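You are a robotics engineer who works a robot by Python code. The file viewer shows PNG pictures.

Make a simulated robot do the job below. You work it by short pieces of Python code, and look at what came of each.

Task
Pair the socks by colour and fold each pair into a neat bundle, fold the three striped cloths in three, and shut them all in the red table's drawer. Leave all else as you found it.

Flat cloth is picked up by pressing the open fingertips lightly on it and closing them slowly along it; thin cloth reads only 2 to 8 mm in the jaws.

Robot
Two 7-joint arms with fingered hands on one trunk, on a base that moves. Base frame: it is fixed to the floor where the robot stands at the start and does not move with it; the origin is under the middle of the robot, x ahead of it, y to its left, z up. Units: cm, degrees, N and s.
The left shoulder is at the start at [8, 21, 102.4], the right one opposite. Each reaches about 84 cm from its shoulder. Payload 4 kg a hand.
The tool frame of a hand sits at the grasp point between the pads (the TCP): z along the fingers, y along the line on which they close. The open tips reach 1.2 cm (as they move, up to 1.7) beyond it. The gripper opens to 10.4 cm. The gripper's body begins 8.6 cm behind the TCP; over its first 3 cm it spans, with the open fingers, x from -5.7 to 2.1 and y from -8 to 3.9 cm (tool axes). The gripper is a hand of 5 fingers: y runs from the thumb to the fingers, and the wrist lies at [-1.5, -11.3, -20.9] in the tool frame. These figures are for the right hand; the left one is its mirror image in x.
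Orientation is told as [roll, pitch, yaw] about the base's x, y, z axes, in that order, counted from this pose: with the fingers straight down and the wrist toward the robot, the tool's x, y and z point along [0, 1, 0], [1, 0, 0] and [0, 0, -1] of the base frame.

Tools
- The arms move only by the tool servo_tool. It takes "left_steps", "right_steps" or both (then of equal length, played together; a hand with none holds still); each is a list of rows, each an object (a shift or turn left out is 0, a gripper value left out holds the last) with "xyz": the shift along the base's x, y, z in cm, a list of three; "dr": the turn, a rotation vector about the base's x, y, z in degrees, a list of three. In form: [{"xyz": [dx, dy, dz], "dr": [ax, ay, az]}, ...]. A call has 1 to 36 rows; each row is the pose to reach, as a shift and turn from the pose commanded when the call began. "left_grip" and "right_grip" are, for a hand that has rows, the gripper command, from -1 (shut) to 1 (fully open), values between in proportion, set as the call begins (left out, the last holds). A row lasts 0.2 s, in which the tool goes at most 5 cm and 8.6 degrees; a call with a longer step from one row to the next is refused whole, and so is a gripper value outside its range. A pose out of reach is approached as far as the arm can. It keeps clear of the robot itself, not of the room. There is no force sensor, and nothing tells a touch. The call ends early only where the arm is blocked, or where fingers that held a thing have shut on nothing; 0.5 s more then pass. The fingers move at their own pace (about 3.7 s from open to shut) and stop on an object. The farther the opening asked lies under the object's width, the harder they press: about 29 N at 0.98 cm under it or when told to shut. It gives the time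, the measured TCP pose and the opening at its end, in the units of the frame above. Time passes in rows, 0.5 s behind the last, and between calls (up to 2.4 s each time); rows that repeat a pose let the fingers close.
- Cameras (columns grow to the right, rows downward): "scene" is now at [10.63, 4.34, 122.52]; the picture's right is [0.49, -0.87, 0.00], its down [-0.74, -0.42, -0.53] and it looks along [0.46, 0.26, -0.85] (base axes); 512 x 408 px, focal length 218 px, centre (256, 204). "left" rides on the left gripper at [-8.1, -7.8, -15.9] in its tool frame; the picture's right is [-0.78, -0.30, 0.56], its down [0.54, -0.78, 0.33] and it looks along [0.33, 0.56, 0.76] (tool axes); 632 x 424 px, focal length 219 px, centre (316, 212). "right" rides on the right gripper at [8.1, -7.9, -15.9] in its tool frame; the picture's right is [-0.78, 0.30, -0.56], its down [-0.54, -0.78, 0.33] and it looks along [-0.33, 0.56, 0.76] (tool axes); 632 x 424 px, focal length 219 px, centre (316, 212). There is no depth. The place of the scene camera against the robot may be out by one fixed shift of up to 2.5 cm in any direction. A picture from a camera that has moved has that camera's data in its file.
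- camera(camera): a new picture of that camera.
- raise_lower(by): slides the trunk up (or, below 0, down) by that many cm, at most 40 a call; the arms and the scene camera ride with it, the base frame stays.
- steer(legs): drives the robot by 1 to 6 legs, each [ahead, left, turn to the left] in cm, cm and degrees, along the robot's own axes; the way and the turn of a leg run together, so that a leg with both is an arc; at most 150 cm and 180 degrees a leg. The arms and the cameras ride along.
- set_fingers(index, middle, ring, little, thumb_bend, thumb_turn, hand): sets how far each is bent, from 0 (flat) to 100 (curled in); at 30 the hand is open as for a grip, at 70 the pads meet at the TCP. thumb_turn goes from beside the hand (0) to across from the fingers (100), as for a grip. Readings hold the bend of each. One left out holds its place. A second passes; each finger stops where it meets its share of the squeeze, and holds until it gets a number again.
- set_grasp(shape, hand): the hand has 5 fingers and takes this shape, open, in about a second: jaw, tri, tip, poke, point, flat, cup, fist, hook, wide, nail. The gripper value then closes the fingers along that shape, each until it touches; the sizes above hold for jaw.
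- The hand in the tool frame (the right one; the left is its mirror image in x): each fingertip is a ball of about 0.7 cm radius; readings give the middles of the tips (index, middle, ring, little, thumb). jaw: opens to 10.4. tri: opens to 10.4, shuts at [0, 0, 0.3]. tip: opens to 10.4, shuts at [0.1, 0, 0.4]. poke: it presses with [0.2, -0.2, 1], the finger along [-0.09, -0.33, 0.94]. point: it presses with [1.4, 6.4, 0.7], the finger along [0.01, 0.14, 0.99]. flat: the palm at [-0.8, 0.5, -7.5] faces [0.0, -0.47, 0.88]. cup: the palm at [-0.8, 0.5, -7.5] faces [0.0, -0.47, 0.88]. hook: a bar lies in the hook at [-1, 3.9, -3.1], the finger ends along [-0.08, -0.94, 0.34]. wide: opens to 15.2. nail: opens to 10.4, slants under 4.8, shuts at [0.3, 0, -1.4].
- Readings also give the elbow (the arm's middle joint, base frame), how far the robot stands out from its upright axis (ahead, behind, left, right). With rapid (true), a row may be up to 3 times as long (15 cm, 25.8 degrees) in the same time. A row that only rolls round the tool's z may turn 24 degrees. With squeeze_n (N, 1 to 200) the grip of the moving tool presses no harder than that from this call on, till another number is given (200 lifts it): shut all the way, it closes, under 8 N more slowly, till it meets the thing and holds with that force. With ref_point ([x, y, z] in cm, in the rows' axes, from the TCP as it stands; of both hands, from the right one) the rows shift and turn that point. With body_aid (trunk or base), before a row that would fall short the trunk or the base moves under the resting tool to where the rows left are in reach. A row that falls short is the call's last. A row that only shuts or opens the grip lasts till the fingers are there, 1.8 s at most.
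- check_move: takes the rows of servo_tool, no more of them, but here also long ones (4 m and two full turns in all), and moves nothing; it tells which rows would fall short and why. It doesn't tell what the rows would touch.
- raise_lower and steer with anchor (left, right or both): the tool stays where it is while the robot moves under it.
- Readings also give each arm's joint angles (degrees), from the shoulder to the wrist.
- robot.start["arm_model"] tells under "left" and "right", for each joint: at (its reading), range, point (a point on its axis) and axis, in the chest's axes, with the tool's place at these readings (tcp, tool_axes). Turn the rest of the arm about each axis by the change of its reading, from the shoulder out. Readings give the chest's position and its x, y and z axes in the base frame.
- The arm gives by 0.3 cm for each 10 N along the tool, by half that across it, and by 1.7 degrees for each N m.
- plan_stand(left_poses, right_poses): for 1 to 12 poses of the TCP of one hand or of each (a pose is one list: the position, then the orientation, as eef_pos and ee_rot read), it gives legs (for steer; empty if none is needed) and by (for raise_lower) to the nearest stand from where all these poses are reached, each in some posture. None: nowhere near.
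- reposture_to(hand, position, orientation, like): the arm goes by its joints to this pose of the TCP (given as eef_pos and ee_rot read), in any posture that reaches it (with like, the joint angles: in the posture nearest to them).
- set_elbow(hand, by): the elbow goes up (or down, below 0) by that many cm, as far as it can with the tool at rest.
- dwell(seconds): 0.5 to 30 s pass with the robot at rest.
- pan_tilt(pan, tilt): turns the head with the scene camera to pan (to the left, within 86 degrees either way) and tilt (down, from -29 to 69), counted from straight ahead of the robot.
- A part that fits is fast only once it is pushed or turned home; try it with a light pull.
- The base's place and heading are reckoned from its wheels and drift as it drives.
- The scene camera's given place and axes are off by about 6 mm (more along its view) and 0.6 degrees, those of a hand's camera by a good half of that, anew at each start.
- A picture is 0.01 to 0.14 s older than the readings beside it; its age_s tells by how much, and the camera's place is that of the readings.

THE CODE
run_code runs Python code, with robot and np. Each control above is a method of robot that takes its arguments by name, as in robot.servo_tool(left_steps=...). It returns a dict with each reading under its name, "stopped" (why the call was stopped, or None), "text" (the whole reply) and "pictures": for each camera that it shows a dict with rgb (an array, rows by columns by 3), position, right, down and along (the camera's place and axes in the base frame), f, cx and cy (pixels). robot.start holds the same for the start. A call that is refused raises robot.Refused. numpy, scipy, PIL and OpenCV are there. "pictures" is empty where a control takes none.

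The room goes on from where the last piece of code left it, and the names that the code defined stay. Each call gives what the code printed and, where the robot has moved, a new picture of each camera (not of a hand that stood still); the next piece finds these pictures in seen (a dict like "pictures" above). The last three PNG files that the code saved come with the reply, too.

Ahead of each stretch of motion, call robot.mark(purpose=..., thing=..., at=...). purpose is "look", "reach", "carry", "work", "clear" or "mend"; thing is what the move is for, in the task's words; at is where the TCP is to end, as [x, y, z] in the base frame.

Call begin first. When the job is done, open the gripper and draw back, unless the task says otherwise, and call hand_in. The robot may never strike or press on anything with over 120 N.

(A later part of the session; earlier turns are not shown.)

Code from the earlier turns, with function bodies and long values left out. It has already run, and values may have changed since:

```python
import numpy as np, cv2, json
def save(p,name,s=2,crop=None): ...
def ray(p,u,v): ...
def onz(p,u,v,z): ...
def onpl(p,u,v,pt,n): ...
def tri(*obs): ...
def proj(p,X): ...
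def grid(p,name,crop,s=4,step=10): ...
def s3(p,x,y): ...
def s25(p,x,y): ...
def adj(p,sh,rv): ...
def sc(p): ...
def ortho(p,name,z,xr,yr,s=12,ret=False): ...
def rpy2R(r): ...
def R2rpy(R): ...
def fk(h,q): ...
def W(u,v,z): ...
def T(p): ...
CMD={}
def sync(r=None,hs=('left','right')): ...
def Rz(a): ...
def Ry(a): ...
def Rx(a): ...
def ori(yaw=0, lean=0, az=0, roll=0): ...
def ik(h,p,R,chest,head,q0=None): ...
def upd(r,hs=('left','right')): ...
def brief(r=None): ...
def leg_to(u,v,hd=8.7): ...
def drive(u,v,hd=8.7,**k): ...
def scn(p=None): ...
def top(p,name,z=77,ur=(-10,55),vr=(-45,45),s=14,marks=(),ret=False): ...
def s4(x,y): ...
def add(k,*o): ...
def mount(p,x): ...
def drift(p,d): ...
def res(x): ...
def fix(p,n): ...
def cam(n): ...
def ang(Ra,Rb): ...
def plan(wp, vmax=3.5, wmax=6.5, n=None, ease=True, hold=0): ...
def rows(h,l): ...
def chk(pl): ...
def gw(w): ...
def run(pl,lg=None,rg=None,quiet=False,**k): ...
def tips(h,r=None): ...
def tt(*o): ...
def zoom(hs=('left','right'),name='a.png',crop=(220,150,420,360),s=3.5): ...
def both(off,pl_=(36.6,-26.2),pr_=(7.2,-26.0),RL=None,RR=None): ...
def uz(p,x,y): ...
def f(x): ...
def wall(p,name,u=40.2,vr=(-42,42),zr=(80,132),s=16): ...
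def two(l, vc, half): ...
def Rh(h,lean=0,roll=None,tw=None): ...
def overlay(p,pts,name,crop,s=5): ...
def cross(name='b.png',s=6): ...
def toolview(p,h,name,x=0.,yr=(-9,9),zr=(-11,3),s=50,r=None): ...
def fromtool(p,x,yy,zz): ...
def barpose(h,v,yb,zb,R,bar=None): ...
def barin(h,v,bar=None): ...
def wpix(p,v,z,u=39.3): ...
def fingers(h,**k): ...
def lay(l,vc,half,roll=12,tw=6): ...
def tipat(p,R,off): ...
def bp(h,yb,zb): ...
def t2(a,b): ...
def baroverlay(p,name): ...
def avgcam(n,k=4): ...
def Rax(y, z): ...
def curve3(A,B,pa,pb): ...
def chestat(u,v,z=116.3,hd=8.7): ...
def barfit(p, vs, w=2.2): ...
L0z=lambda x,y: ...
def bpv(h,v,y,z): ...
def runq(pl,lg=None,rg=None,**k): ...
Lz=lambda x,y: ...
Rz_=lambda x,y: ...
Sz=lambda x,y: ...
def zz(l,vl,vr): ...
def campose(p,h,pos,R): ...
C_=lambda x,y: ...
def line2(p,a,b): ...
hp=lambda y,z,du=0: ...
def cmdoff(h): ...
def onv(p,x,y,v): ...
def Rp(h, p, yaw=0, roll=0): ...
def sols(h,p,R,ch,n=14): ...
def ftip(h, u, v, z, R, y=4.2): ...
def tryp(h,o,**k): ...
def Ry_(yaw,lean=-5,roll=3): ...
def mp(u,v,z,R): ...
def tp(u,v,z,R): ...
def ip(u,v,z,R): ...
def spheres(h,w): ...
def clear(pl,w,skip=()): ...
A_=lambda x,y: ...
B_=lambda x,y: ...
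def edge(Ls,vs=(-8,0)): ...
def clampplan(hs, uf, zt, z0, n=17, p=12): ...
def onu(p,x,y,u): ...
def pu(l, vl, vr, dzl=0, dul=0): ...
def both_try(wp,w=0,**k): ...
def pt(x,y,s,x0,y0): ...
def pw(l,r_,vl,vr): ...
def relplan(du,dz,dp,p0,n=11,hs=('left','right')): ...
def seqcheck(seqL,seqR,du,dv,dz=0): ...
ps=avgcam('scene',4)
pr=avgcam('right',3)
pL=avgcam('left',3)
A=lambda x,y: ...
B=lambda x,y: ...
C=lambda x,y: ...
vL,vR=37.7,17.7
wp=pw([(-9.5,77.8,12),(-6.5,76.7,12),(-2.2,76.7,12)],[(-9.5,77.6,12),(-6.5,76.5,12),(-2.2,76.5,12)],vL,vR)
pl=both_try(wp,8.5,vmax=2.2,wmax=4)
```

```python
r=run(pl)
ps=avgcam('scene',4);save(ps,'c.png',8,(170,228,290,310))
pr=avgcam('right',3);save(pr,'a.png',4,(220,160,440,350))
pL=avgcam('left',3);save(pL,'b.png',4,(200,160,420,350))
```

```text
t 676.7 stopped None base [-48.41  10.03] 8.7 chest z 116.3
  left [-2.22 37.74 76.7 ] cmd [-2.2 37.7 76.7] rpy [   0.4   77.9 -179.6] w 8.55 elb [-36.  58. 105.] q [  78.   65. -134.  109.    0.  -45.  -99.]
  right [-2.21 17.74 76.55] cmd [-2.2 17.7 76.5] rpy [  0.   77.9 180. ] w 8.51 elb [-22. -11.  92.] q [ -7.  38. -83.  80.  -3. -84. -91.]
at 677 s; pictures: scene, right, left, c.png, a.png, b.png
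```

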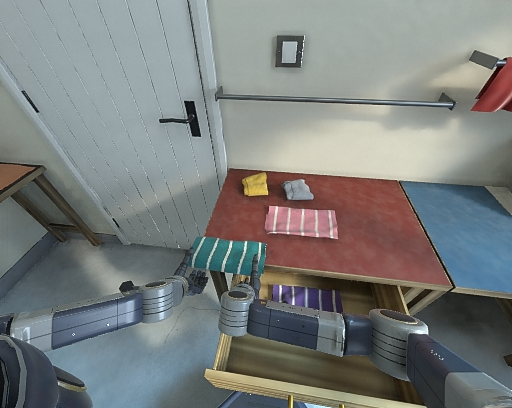

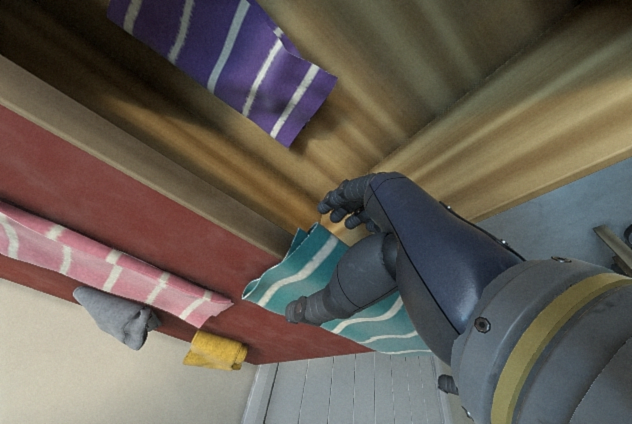

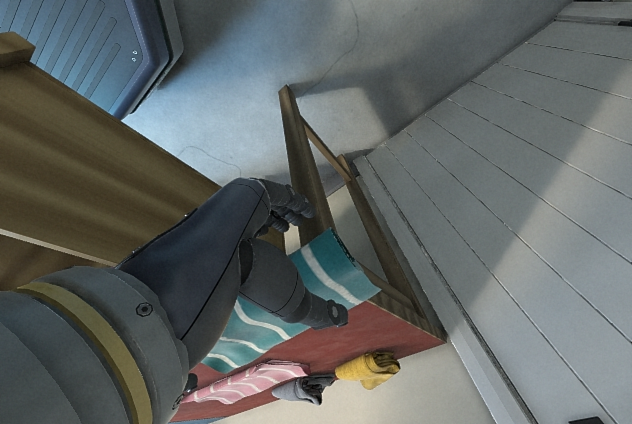

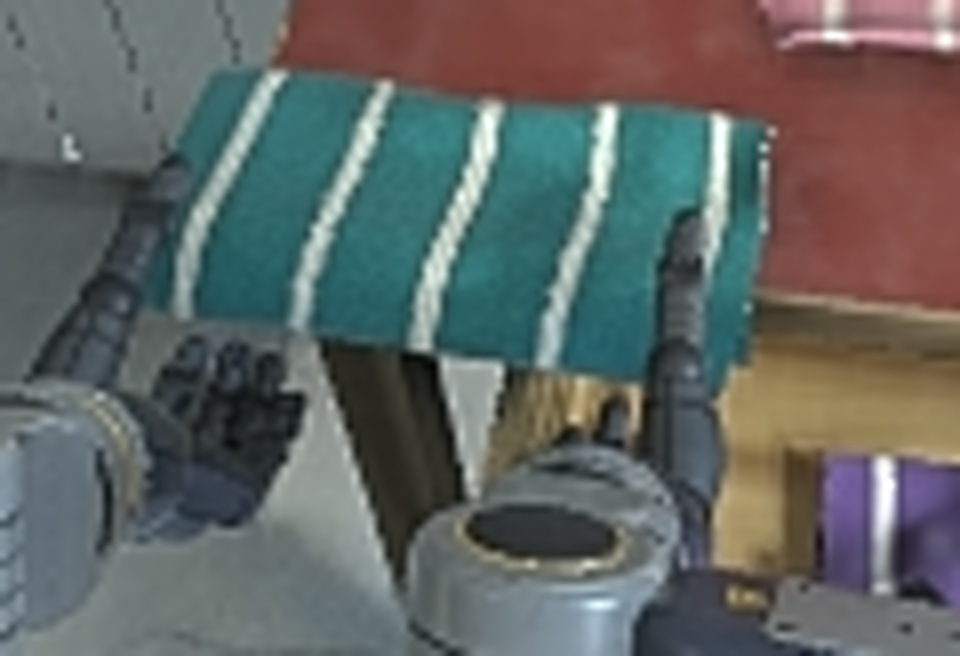

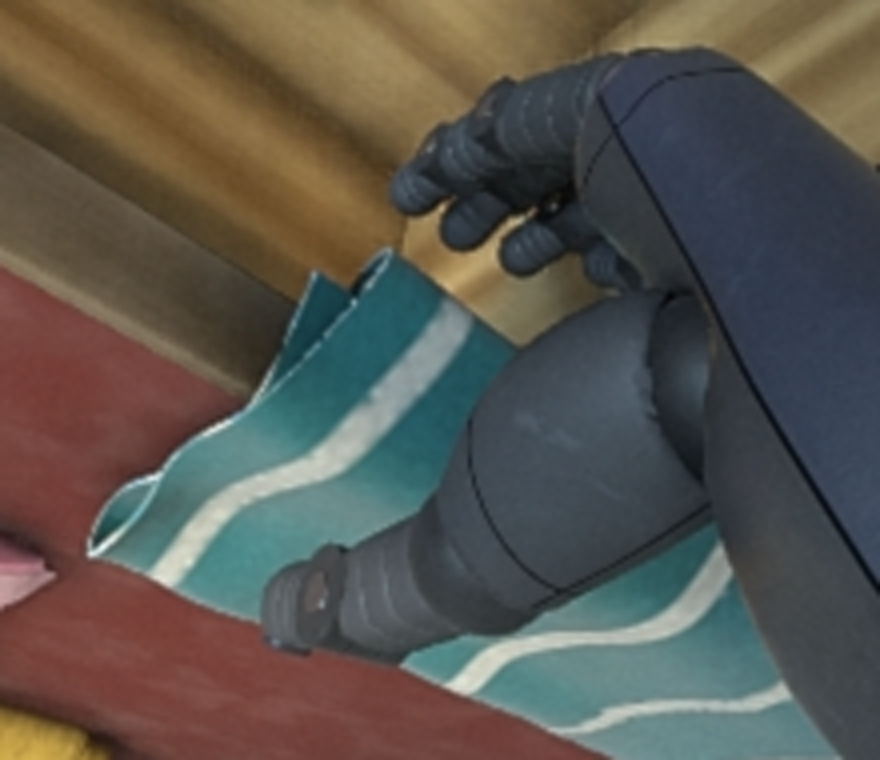

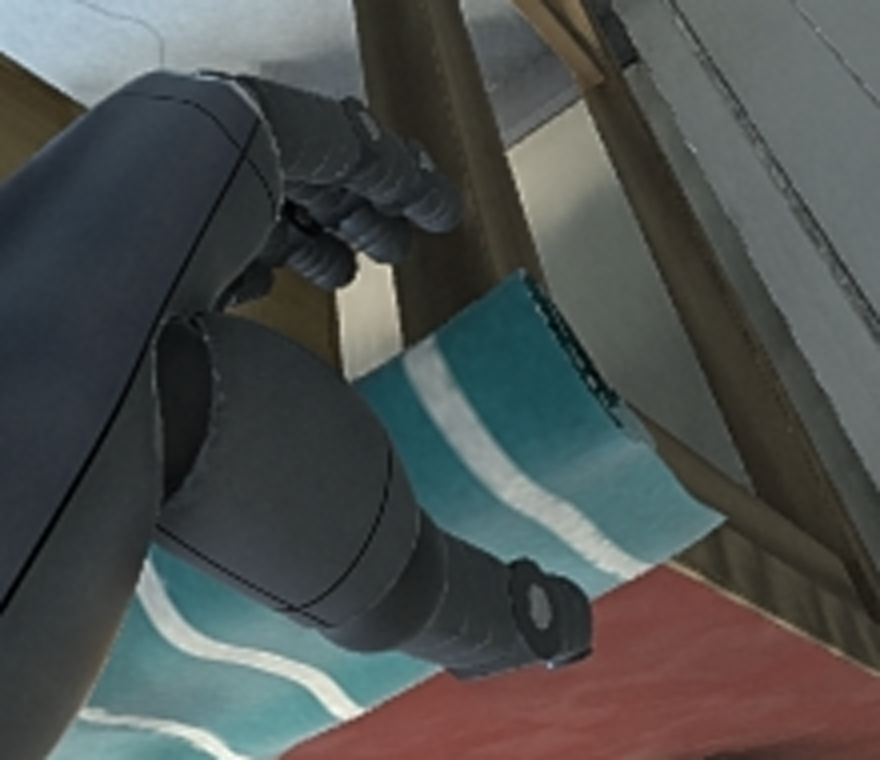

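```python
def clampplan2(hs,uf,zt,z0,n=17,p=12,back=.45):
    o={}
    for h,v in hs.items():
        l=[]
        for i in range(n):
            s=min(1,(i+1)/(n-2))
            u=uf-.25-.85*s-back*max(0,(s-.6)/.4)**1.5;z=z0[h]+(zt[h]+.1-z0[h])*s
            l.append((W(u,v,z),Rp(h,p)))
        o[h]=l
    return o
pl=clampplan2({'left':vL,'right':vR},-1.85,{'left':78.7,'right':78.5},{'left':76.7,'right':76.5})
r=runq(pl,-1,-1,squeeze_n=200)
print(tips('left').round(1),tips('right').round(1))
ps=avgcam('scene',4);save(ps,'c.png',8,(170,228,290,310))
pr=avgcam('right',3);save(pr,'a.png',5,(240,190,420,340))
pL=avgcam('left',3);save(pL,'b.png',5,(220,190,400,340))
```

```text
t 680.6 stopped None base [-48.41  10.03] 8.7 chest z 116.36
  left [-3.42 37.62 78.77] cmd [-3.4 37.7 78.8] rpy [   0.4   77.9 -179.8] w 0.0 elb [-37.  59. 106.] q [  81.   68. -134.  114.    1.  -47. -100.]
  right [-3.44 17.77 78.6 ] cmd [-3.4 17.7 78.6] rpy [   0.    77.9 -179.9] w 0.0 elb [-22. -11.  93.] q [ -7.  38. -83.  84.  -3. -88. -92.]
[[-3.  38.3 78.7]
 [-3.  36.6 78.5]
 [-3.4 34.8 78.8]
 [-5.4 33.3 75.2]
 [-2.8 37.7 80. ]] [[-3.  17.2 78.1]
 [-3.  18.6 78.1]
 [-3.4 20.6 78.5]
 [-5.4 22.1 75. ]
 [-2.9 17.8 79.7]]
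at 681 s; pictures: scene, right, left, c.png, a.png, b.png
```

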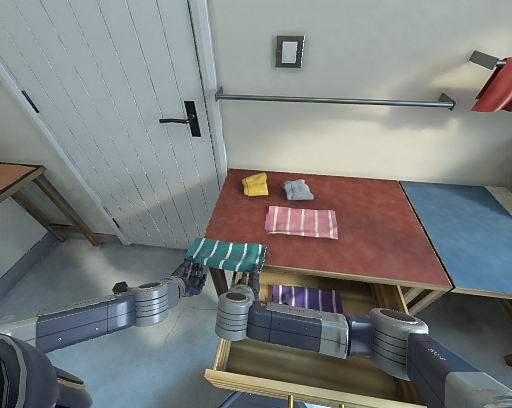

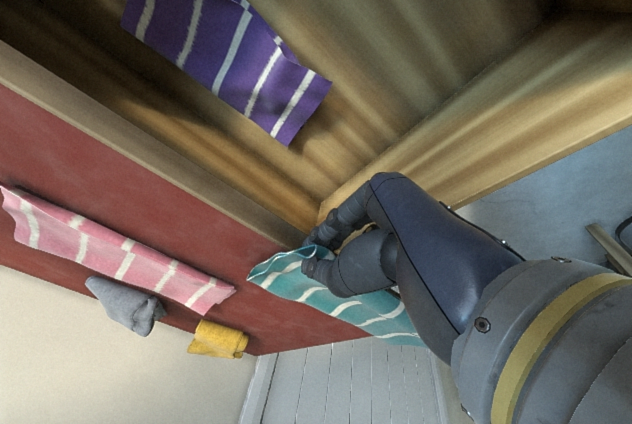

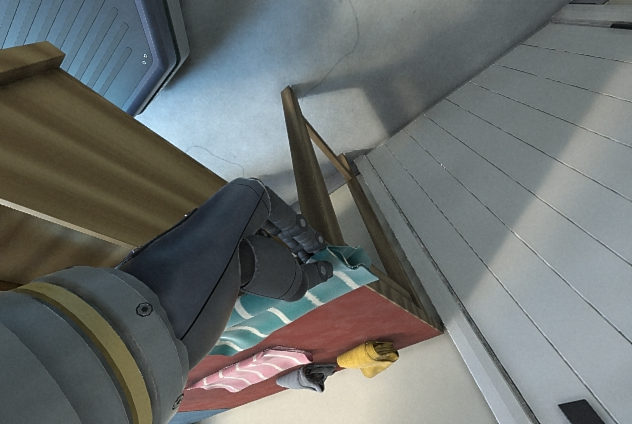

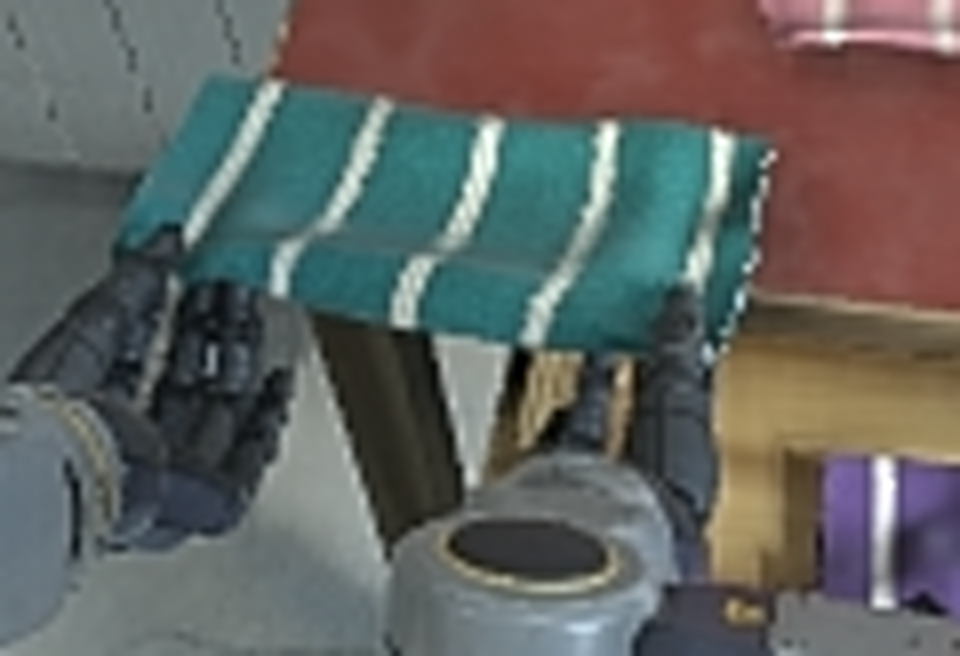

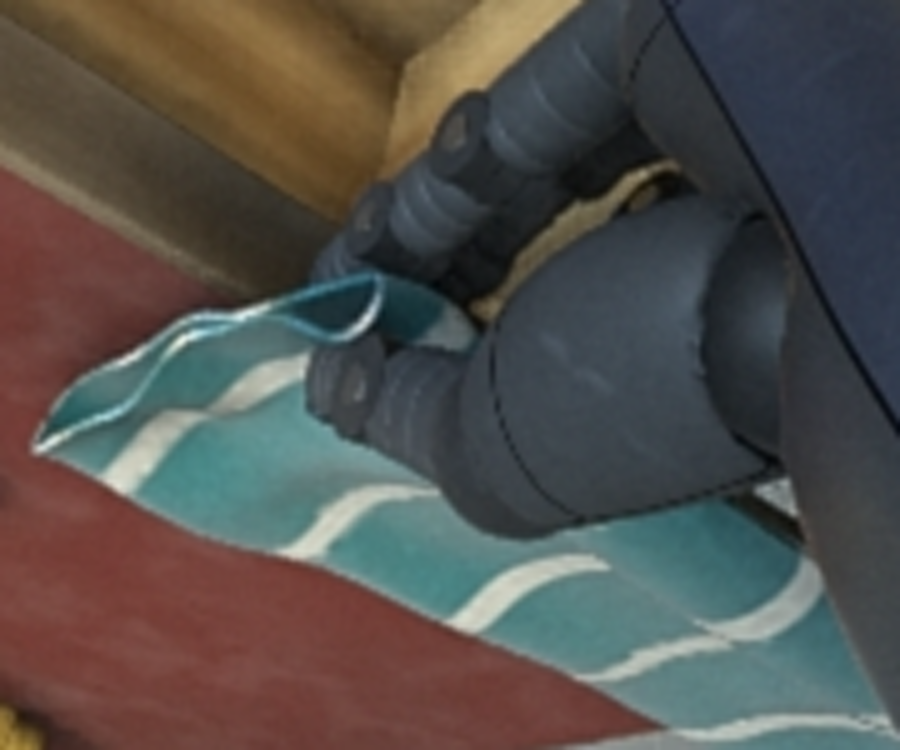

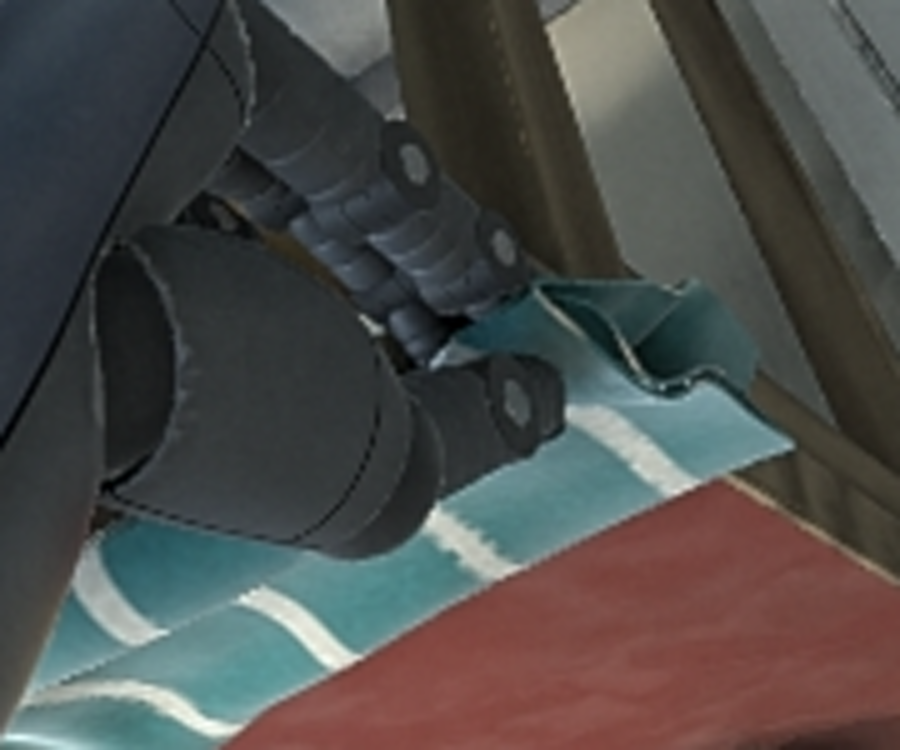

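```python
A=lambda x,y:(pr,*pt(x,y,5,240,190));B=lambda x,y:(pL,*pt(x,y,5,220,190));C=lambda x,y:(ps,*pt(x,y,8,170,228))
for nm,o in [('R near corner',(A(378,277),C(712,358))),('R far corner',(A(35,450),C(775,145))),('R s1 far',(A(118,490),C(722,130))),('L near corner',(B(535,285),C(113,250))),('L far corner',(B(793,445),C(210,76))),('L s3 near',(B(85,545),C(403,328))),('L s1 far',(B(685,492),C(272,82)))]:
    x,e=tt(*o);print(nm,x.round(1),e)
for v in (39.5,40.1):print(v,[onv(pL,*pt(x,y,5,220,190),v).round(1) for x,y in [(535,285),(630,360),(670,388),(710,372),(793,445),(690,283),(750,360),(610,315)]])
for v in (37.3,):print(v,[onv(pL,*pt(x,y,5,220,190),v).round(1) for x,y in [(440,358),(575,412),(685,492)]])
for v in (15.4,16):print(v,[onv(pr,*pt(x,y,5,240,190),v).round(1) for x,y in [(378,277),(340,338),(270,315),(200,315),(35,450)]])
for v in (17.8,):print(v,[onv(pr,*pt(x,y,5,240,190),v).round(1) for x,y in [(460,320),(305,365),(205,412),(118,490)]])
pLh=avgcam('left',6);save(pLh,'b.png',10,(290,225,390,295));prh=avgcam('right',6);save(prh,'a.png',10,(245,225,345,295))
print(r['left_joints'] if 'left_joints' in r else [k for k in r])
```

```text
R near corner [-4.4 16.6 78.6] [0.11, 0.11]
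R far corner [ 4.7 15.  79.7] [0.11, 0.11]
R s1 far [ 5.4 17.2 79.3] [0.1, 0.1]
L near corner [-3.8 39.4 79.9] [0.44, 0.44]
L far corner [ 5.7 39.2 79.2] [0.21, 0.21]
L s3 near [-4.6 28.2 79.4] [0.32, 0.32]
L s1 far [ 5.7 36.5 79.1] [0.13, 0.13]
39.5 [array([-4.6, 39.5, 80. ]), array([-1.9, 39.5, 80.3]), array([-0.5, 39.5, 80.3]), array([ 1.8, 39.5, 79.1]), array([ 5.3, 39.5, 79.5]), array([ 2.6, 39.5, 76.4]), array([ 4.7, 39.5, 77.6]), array([-2.1, 39.5, 79.5])]
40.1 [array([-5.8, 40.1, 80.9]), array([-3.3, 40.1, 81.2]), array([-2.1, 40.1, 81.2]), array([ 0.1, 40.1, 80.1]), array([ 3.3, 40.1, 80.5]), array([ 0.8, 40.1, 77.7]), array([ 2.7, 40.1, 78.7]), array([-3.5, 40.1, 80.4])]
37.3 [array([-4.3, 37.3, 80.1]), array([-0.1, 37.3, 79.5]), array([ 4. , 37.3, 80. ])]
15.4 [array([-6.8, 15.4, 80.5]), array([-6.1, 15.4, 81.3]), array([-3.6, 15.4, 79.8]), array([-0.6, 15.4, 78.4]), array([ 6.6, 15.4, 78.8])]
16 [array([-5.7, 16. , 79.6]), array([-5. , 16. , 80.4]), array([-2.3, 16. , 78.8]), array([ 1.1, 16. , 77.3]), array([ 9. , 16. , 77.8])]
17.8 [array([-5.5, 17.8, 79.3]), array([-0.6, 17.8, 78.2]), array([ 3.6, 17.8, 77.7]), array([ 7.3, 17.8, 78.5])]
['stopped', 'text', 't', 'left_eef_pos', 'left_ee_rot', 'left_grip_width', 'left_shape', 'left_bend', 'left_fingertips', 'left_joint angles', 'left_elbow', 'right_eef_pos', 'right_ee_rot', 'right_grip_width', 'right_shape', 'right_bend', 'right_fingertips', 'right_joint angles', 'right_elbow', "left joints allow a turn about the tool's z of", "right joints allow a turn about the tool's z of", 'trunk travel left (down, up)', 'robot x, y, heading', 'stands out', 'chest position', 'chest axes', 'head pan, tilt', 'pictures']
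at 681 s; pictures: b.png, a.png
```

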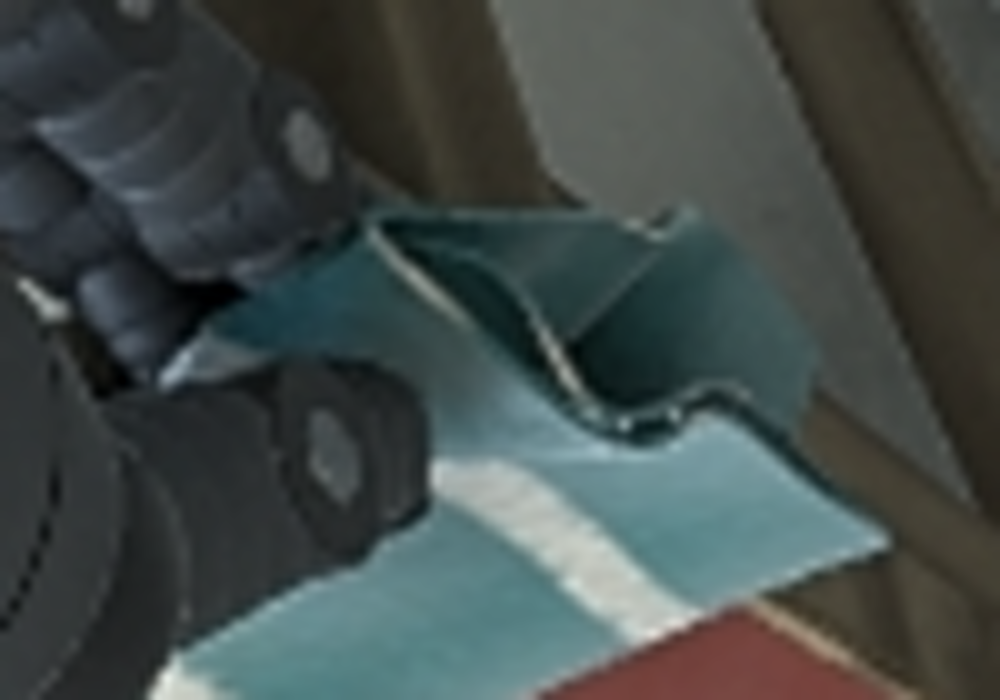

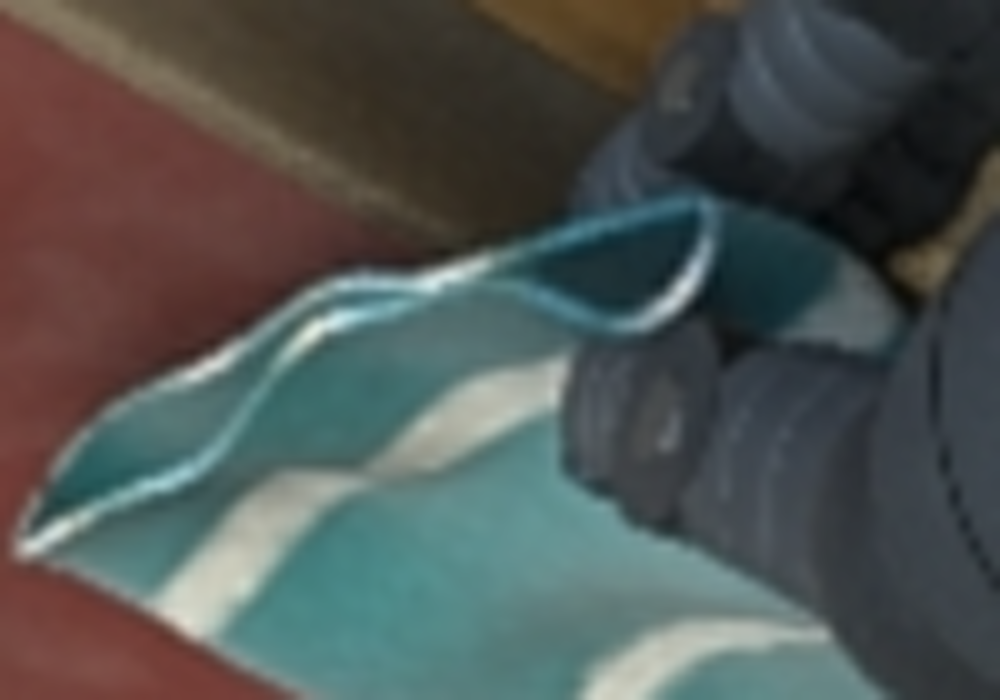

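```python
sync(r)
robot.mark(purpose="carry",thing="folded teal cloth",at=list(W(-10,-10.3,70)))
pl=both_try(pu([(-4.6,0,83,16)],vL,vR,.2),0,vmax=1.5,wmax=3)
r=run(pl)
ps=avgcam('scene',4);save(ps,'c.png',8,(165,218,285,300))
pLh=avgcam('left',6);save(pLh,'b.png',8,(280,215,400,305));prh=avgcam('right',6);save(prh,'a.png',8,(235,205,355,295))
```

```text
6 ['every row is in reach']
{('left', 'top'): (0.8, 'row', 0, 'sph', 5), ('right', 'top'): (0.8, 'row', 0, 'sph', 0), ('right', 'wallL'): (2.1, 'row', 0, 'sph', 17), 'hands': 5.8}
t 682.3 stopped None base [-48.41  10.03] 8.7 chest z 116.26
  left [-4.64 37.74 83.23] cmd [-4.6 37.7 83.2] rpy [   0.1   74.  -179.7] w 0.0 elb [-36.  60. 111.] q [  79.   78. -129.  123.   16.  -51. -102.]
  right [-4.59 17.76 83.06] cmd [-4.6 17.7 83. ] rpy [   0.8   74.3 -179.2] w 0.0 elb [-21. -10.  94.] q [ -8.  42. -78.  91.   3. -97. -96.]
at 682 s; pictures: scene, right, left, c.png, b.png, a.png
```

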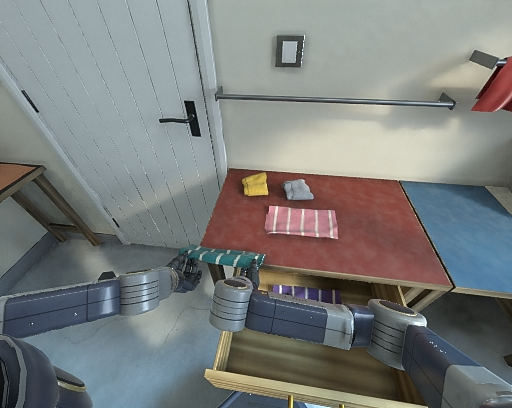

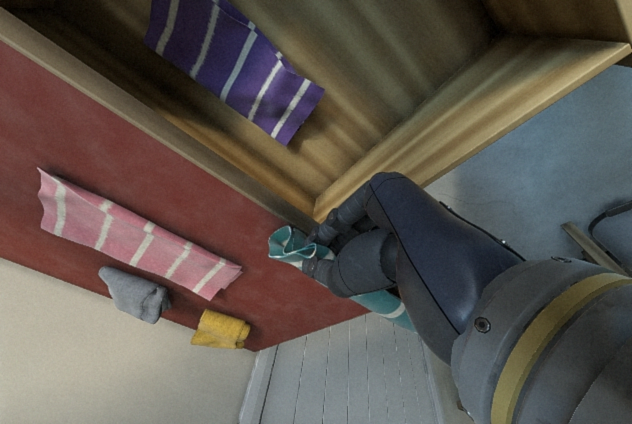

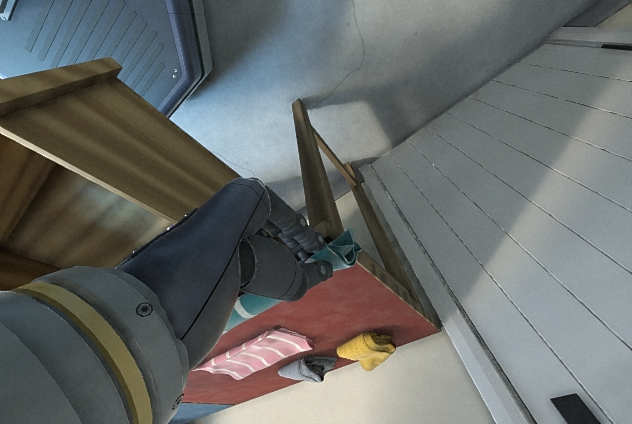

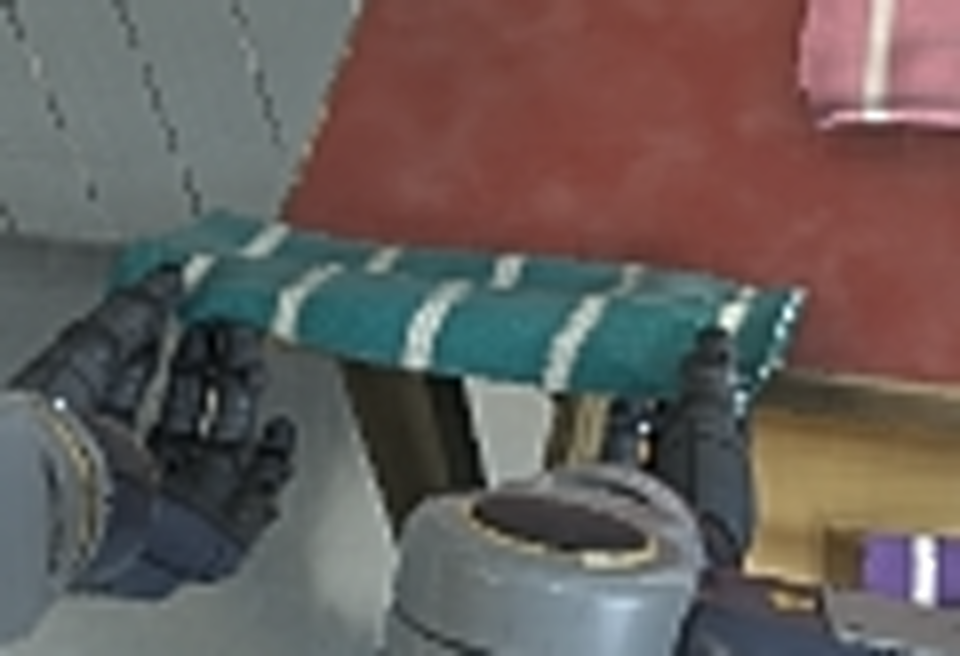

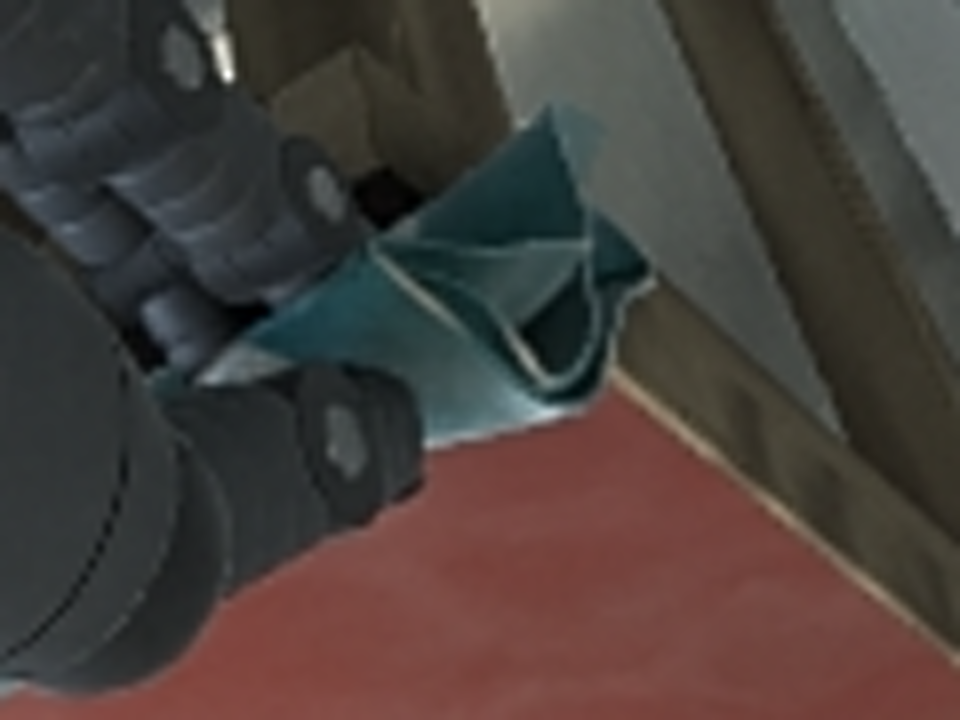

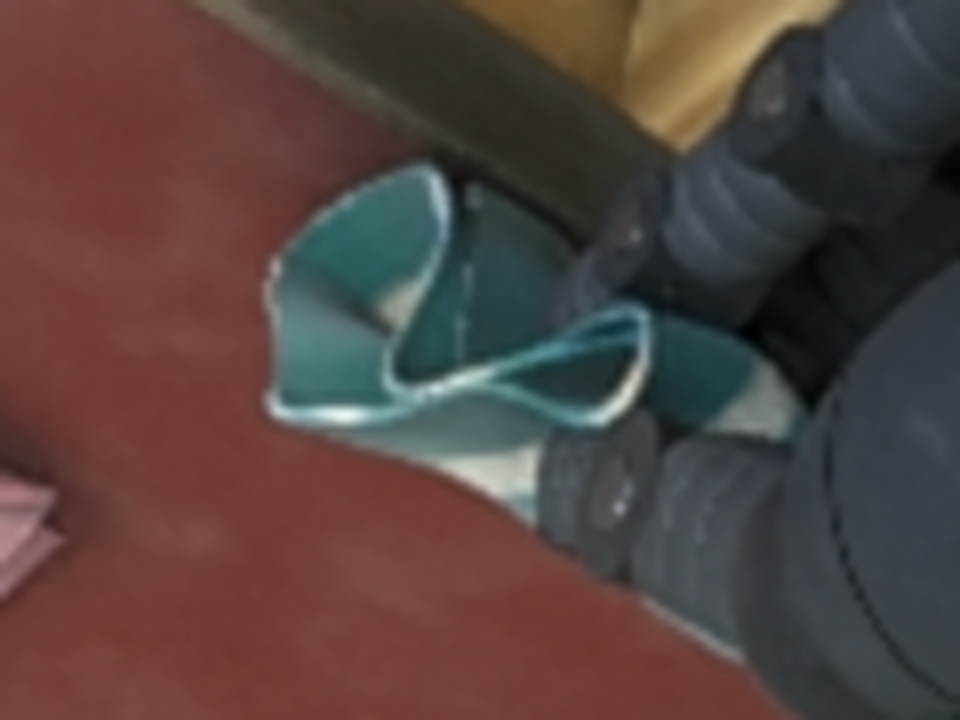

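```python
pl=both_try(pu([(-8,-1.5,87,20),(-10.5,-14,87.5,24),(-10.5,-25.5,82.5,22),(-8.5,-28,71,14)],vL,vR,.2),0,vmax=2.8,wmax=4)
sv=dict(CMD)
for h in pl: CMD[h]=pl[h][-1]
pl2=plan(pw([(-10,68,20),(-13.5,64.5,36),(-16.6,62.2,55),(-20,62.2,68)],[(-10,67.8,20),(-13.2,64.3,36),(-16.1,61.8,55),(-20,61.8,68)],vL-28,vR-28),vmax=2,wmax=5)
clear(pl2,3.4)
CMD.update(sv)
c=robot.check_move(**{h+'_steps':rows(h,pl[h][::2]+pl2[h]) for h in pl});print(c['text'][:400])
```

```text
18 ['every row is in reach']
{'hands': 5.8}
{('left', 'panel'): (1.4, 'row', 13, 'sph', 4), ('left', 'floor'): (1.5, 'row', 9, 'sph', 0), ('right', 'panel'): (1.4, 'row', 13, 'sph', 4), ('right', 'floor'): (1.1, 'row', 9, 'sph', 0), 'hands': 5.8}
every row is in reach
left fingertips at the last pose, as now bent (base frame): [[23.9, 32.4, 61.8], [24.1, 30.8, 61.7], [24.4, 29.0, 62.2], [20.7, 27.1, 61.9], [25.3, 32.1, 62.4]]
right fingertips at the last pose, as now bent (base frame): [[26.9, 11.4, 61.2], [26.7, 13.3, 61.3], [26.5, 14.8, 61.7], [22.2, 15.5, 61.4], [28.2, 12.2, 62.0]]
at 682 s; pictures: scene
```

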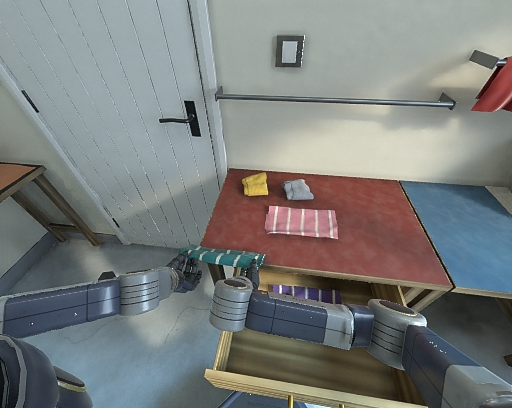

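```python
r=run(pl)
ps=avgcam('scene',4);save(ps,'c.png',6,(240,260,380,355))
pLh=avgcam('left',4);save(pLh,'b.png',6,(260,190,400,305));prh=avgcam('right',4);save(prh,'a.png',6,(235,180,375,295))
```

```text
t 686.5 stopped None base [-48.41  10.03] 8.7 chest z 116.33
  left [-8.44  9.58 71.31] cmd [-8.5  9.7 71.2] rpy [ -1.7  76.2 178.5] w 0.0 elb [-18.  35.  97.] q [   7.   47. -119.   90.    5.  -83.  -66.]
  right [ -8.54 -10.37  71.04] cmd [ -8.5 -10.3  71. ] rpy [ -1.2  76.2 178.7] w 0.0 elb [-39. -34.  97.] q [  84.   47. -147.  107.  -17.  -55.  -96.]
at 687 s; pictures: scene, right, left, c.png, b.png, a.png
```

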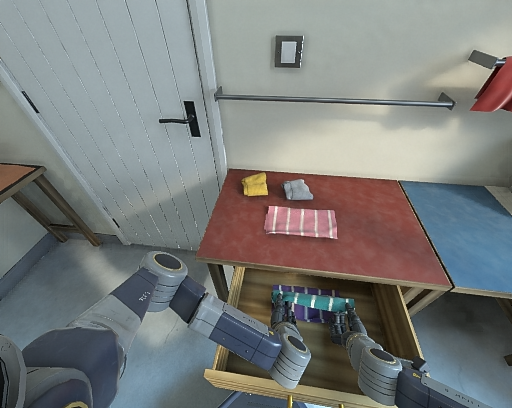

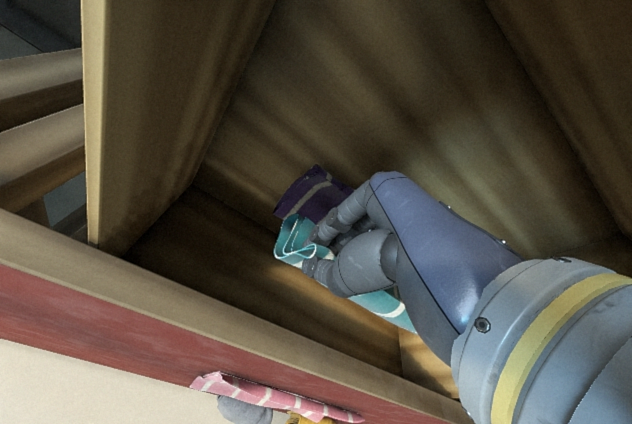

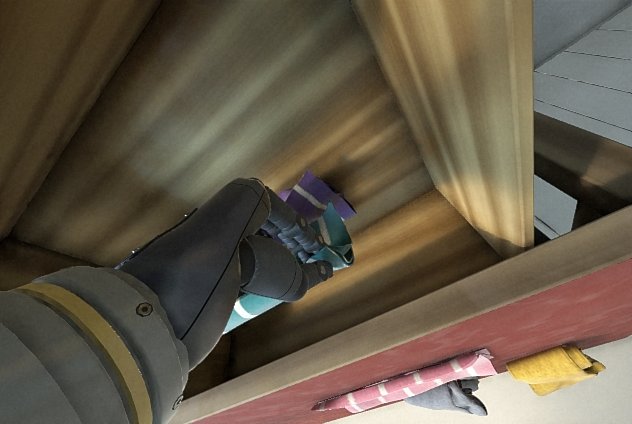

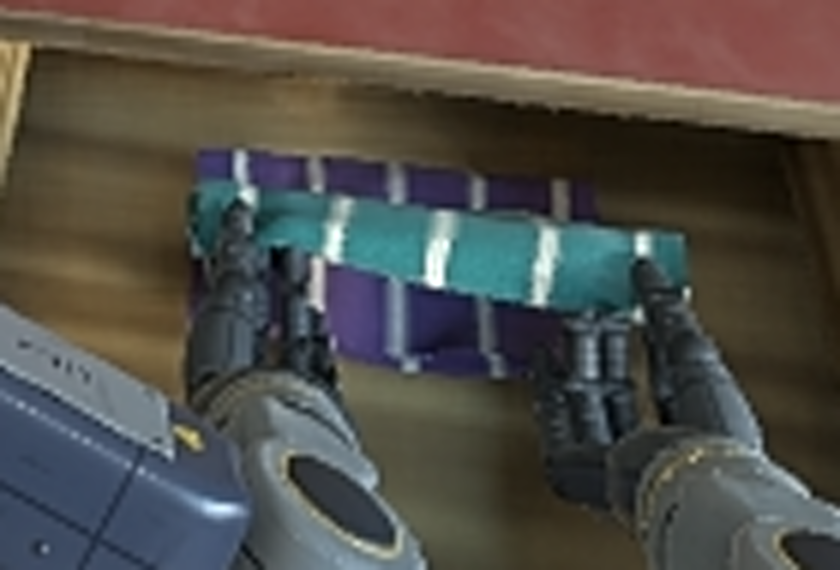

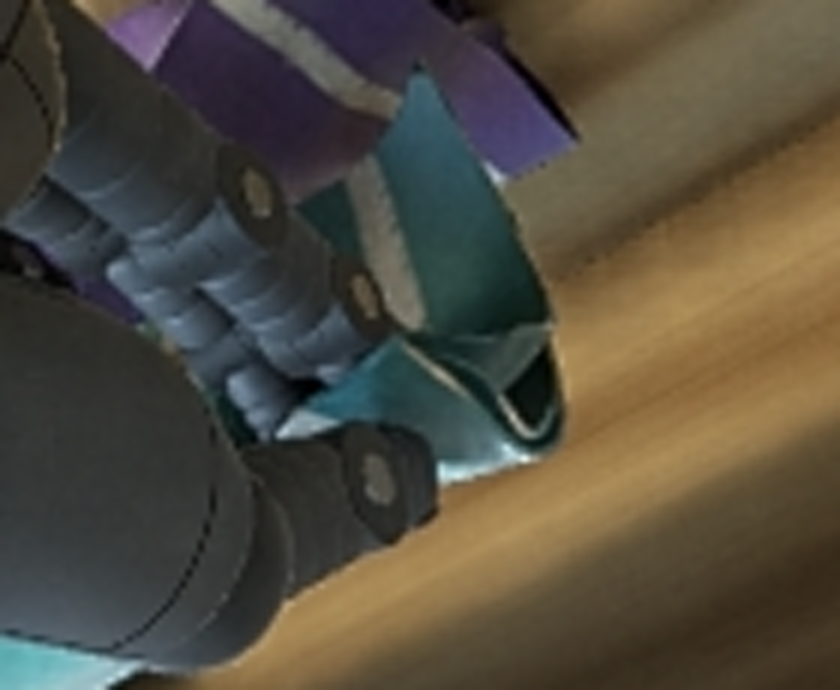

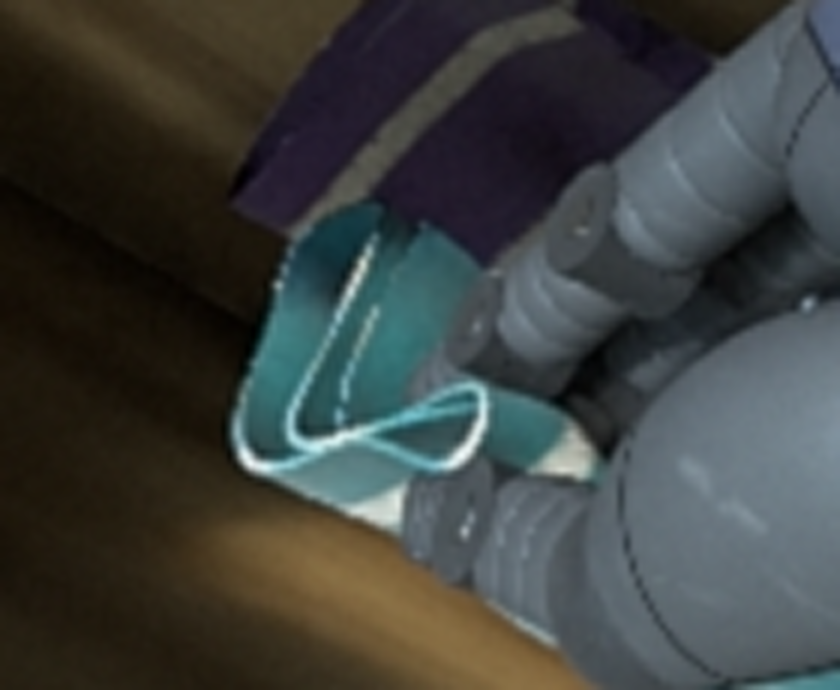

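```python
for v in (-11.8,-12.4,-13):
    print(v,[onv(prh,*pt(x,y,6,235,180),v).round(1) for x,y in [(372,202),(422,222),(290,245),(238,440)]])
for v in (10.8,11.4,12):
    print(v,[onv(pLh,*pt(x,y,6,260,190),v).round(1) for x,y in [(418,68),(550,320),(555,440)]])
print('stripe L',[onv(pLh,*pt(x,y,6,260,190),9.3).round(1) for x,y in [(358,170),(408,325)]])
print('purple corner',T(onz(prh,*pt(230,200,6,235,180),58.8)),T(onz(pLh,*pt(578,140,6,260,190),59.2)))
```

```text
-11.8 [array([ -4.5, -11.8,  63.7]), array([ -7. , -11.8,  66.1]), array([ -0.4, -11.8,  62.1]), array([ -1.6, -11.8,  68.2])]
-12.4 [array([ -6. , -12.4,  65.3]), array([ -8.3, -12.4,  67.5]), array([ -2.3, -12.4,  63.8]), array([ -3.4, -12.4,  69.4])]
-13 [array([ -7.5, -13. ,  66.8]), array([ -9.6, -13. ,  68.8]), array([ -4.1, -13. ,  65.6]), array([ -5.1, -13. ,  70.6])]
10.8 [array([-4.6, 10.8, 62. ]), array([-2. , 10.8, 67.6]), array([-3.8, 10.8, 71.2])]
11.4 [array([-6.1, 11.4, 63.8]), array([-3.7, 11.4, 68.9]), array([-5.3, 11.4, 72.2])]
12 [array([-7.5, 12. , 65.6]), array([-5.4, 12. , 70.2]), array([-6.9, 12. , 73.2])]
stripe L [array([-5.5,  9.3, 64.7]), array([-5.1,  9.3, 68.4])]
purple corner [  2.91 -12.67  58.8 ] [ 2.85 11.48 59.2 ]
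at 687 s; pictures: none, as the robot has not moved
```

```python
vl_,vr_=9.7,-10.3
pl=both_try(pw([(-8.8,68.8,15),(-10.7,66.7,22),(-13.9,64.4,36),(-16.9,62.3,54)],[(-8.8,68.6,15),(-10.5,66.5,22),(-13.5,64.2,36),(-16.3,61.9,54)],vl_,vr_),0,vmax=1.5,wmax=4)
robot.mark(purpose="carry",thing="folded teal cloth",at=list(W(-16.3,vr_,61.9)))
r=run(pl)
ps=avgcam('scene',4);save(ps,'c.png',6,(240,270,380,365))
pLh=avgcam('left',4);save(pLh,'b.png',4,(200,190,440,390));prh=avgcam('right',4);save(prh,'a.png',4,(210,190,450,390))
```

```text
14 ['right hand would fall short: row 2, 4 (row 2: joint 3 at its end (1 is at the shoulder); short by 0.9 cm and 0.0 degrees; another posture of the arm reaches the last pose; with body_aid the robot looks for a place from which the rows are in reach)']
{('left', 'panel'): (1.9, 'row', 7, 'sph', 25), ('left', 'floor'): (2.5, 'row', 13, 'sph', 1), ('right', 'panel'): (2.3, 'row', 7, 'sph', 25), ('right', 'floor'): (2.1, 'row', 13, 'sph', 1), 'hands': 5.8}
!! t: 687.8
left_eef_pos: [35.25, 33.35, 69.71]
left_ee_rot: [-1.5, 75.6, -172.7]
left_grip_width: 0.0
left_shape: jaw
left_bend: [71.0, 71.0, 72.0, 48.0, 67.0, 100.0]
left_fingertips: [[-0.59, 0.11, 0.35], [1.01, 0.2, 0.5], [2.86, -0.08, 0.02], [4.28, 3.76, -1.26], [-0.07, -1.31, 0.38]]
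left_joint angles: [6.5, 46.1, -119.8, 87.4, 4.7, -80.5, -65.6]
left_elbow: [21.7, 57.2, 96.2]
right_eef_pos: [38.34, 13.69, 70.33]
right_ee_rot: [-1.4, 76.2, -172.7]
right_grip_width: 0.0
right_shape: jaw
right_bend: [69.0, 70.0, 71.0, 45.0, 68.0, 100.0]
right_fingertips: [[0.58, 0.38, 0.5], [-1.26, 0.3, 0.47], [-2.8, 0.08, 0.1], [-4.21, 4.08, -1.21], [-0.02, -1.16, 0.35]]
right_joint angles: [79.4, 48.6, -147.3, 105.5, -18.0, -54.8, -91.0]
right_elbow: [13.7, -14.5, 97.8]
right hand out of reach, approached as far as the arm can: row 2 (row 2: joint 3 at its end (1 is at the shoulder); short by 0.9 cm and 0.0 degrees)
left joints allow a turn about the tool's z of: [150.0, -90.0]
right joints allow a turn about the tool's z of: [0.0, -120.0]
trunk travel left (down, up): [-53.8, 30.2]
robot x, y, heading: [-4.17, 27.79, 8.7]
stands out: [42.0, 27.0, 32.0, 52.0]
chest position: [-3.88, 27.65, 116.33]
chest axes: [[0.9887, 0.1499, -0.0019], [-0.1499, 0.9887, 0.0008], [0.002, -0.0006, 1.0]]
head pan, tilt: [8.0, 45.0]
t 687.8 stopped None base [-48.41  10.03] 8.7 chest z 116.33
  left [-8.6   9.56 69.71] cmd [-8.6   9.56 69.71] rpy [ -1.5  75.6 178.6] w 0.0 elb [-18.  35.  96.] q [   6.   46. -120.   87.    5.  -80.  -66.]
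  right [ -8.52 -10.34  70.33] cmd [ -8.52 -10.34  70.33] rpy [ -1.4  76.2 178.6] w 0.0 elb [-37. -34.  98.] q [  79.   49. -147.  106.  -18.  -55.  -91.]
Traceback (most recent call last):
  File "code244", line 4, in <module>
    r=run(pl)
  File "code11", line 41, in run
    if bad: raise RuntimeError('move fell short')
            ^^^^^^^^^^^^^^^^^^^^^^^^^^^^^^^^^^^^^
RuntimeError: move fell short
at 688 s; pictures: scene, right, left
```

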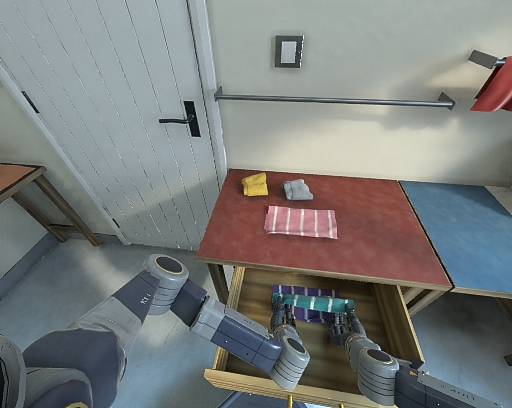

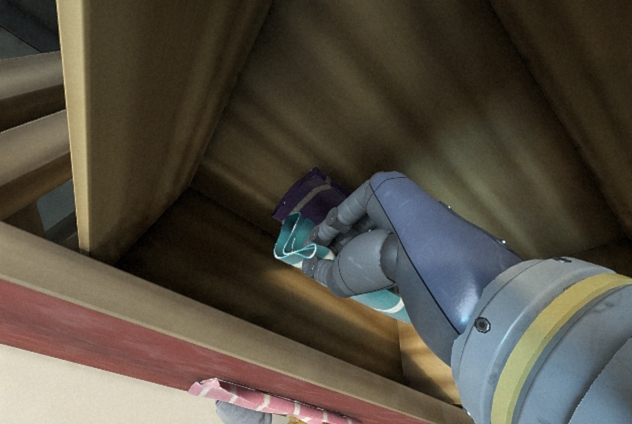

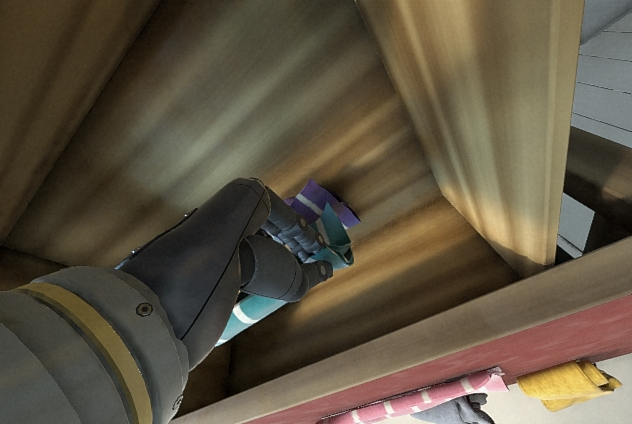

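```python
for ps_ in ([20,27,40,54],[24,32,42,54],[28,36,44,54]):
    pl=both_try(pw(list(zip([-8.6,-10.3,-13.7,-16.9],[68.8,66.7,64.4,62.3],ps_)),list(zip([-8.5,-10.1,-13.3,-16.3],[68.8,66.5,64.2,61.9],ps_)),vl_,vr_),0,vmax=1.5,wmax=4)
```

```text
13 ['every row is in reach']
{('left', 'panel'): (2.3, 'row', 12, 'sph', 24), ('left', 'floor'): (2.5, 'row', 12, 'sph', 1), ('right', 'floor'): (2.1, 'row', 12, 'sph', 1), ('right', 'panel'): (2.9, 'row', 12, 'sph', 24), 'hands': 5.7}
13 ['every row is in reach']
{('left', 'panel'): (2.3, 'row', 12, 'sph', 24), ('left', 'floor'): (2.5, 'row', 12, 'sph', 1), ('right', 'floor'): (2.1, 'row', 12, 'sph', 1), ('right', 'panel'): (2.9, 'row', 12, 'sph', 24), 'hands': 5.7}
13 ['every row is in reach']
{('left', 'panel'): (2.3, 'row', 12, 'sph', 24), ('left', 'floor'): (2.5, 'row', 12, 'sph', 1), ('right', 'floor'): (2.1, 'row', 12, 'sph', 1), ('right', 'panel'): (2.9, 'row', 12, 'sph', 24), 'hands': 5.7}
at 688 s; pictures: scene
```

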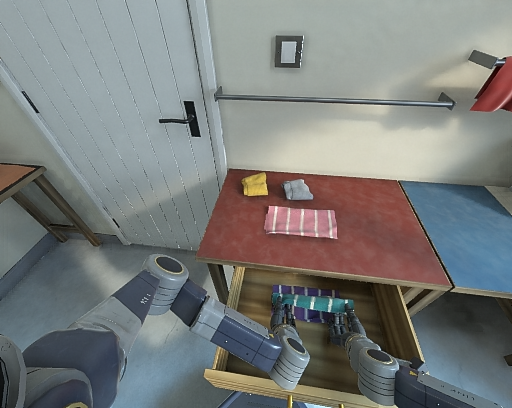

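```python
d={h:cmdoff(h)[:3].mean(0) for h in ('left','right')};print(d)
assert max(np.abs(x).max() for x in d.values())<.3
ps_=[21,28,40,54]
pl=plan(pw(list(zip([-8.6,-10.3,-13.7,-16.9],[68.8,66.7,64.4,62.3],ps_)),list(zip([-8.5,-10.1,-13.3,-16.3],[68.8,66.5,64.2,61.9],ps_)),vl_,vr_),vmax=1.5,wmax=4)
c=robot.check_move(**{h+'_steps':rows(h,l) for h,l in pl.items()});assert c['text'].startswith('every row')
r=run(pl)
ps=avgcam('scene',4);save(ps,'c.png',6,(240,270,380,365))
pLh=avgcam('left',4);save(pLh,'b.png',4,(200,190,440,390));prh=avgcam('right',4);save(prh,'a.png',4,(210,190,450,390))
```

```text
{'left': array([-0.01,  0.23, -0.12]), 'right': array([ 0.13,  0.03, -0.04])}
t 690.9 stopped None base [-48.41  10.03] 8.7 chest z 116.36
  left [-16.87   9.69  62.29] cmd [-16.9   9.7  62.3] rpy [   0.4   36.  -179.5] w 0.0 elb [-20.  37.  95.] q [  12.   44. -111.   81.   45.  -69.  -92.]
  right [-16.32 -10.26  61.91] cmd [-16.3 -10.3  61.9] rpy [   0.3   35.6 -179.7] w 0.0 elb [-30. -33.  99.] q [  62.   52. -135.   96.   41.  -61. -116.]
at 691 s; pictures: scene, right, left, c.png, b.png, a.png
```

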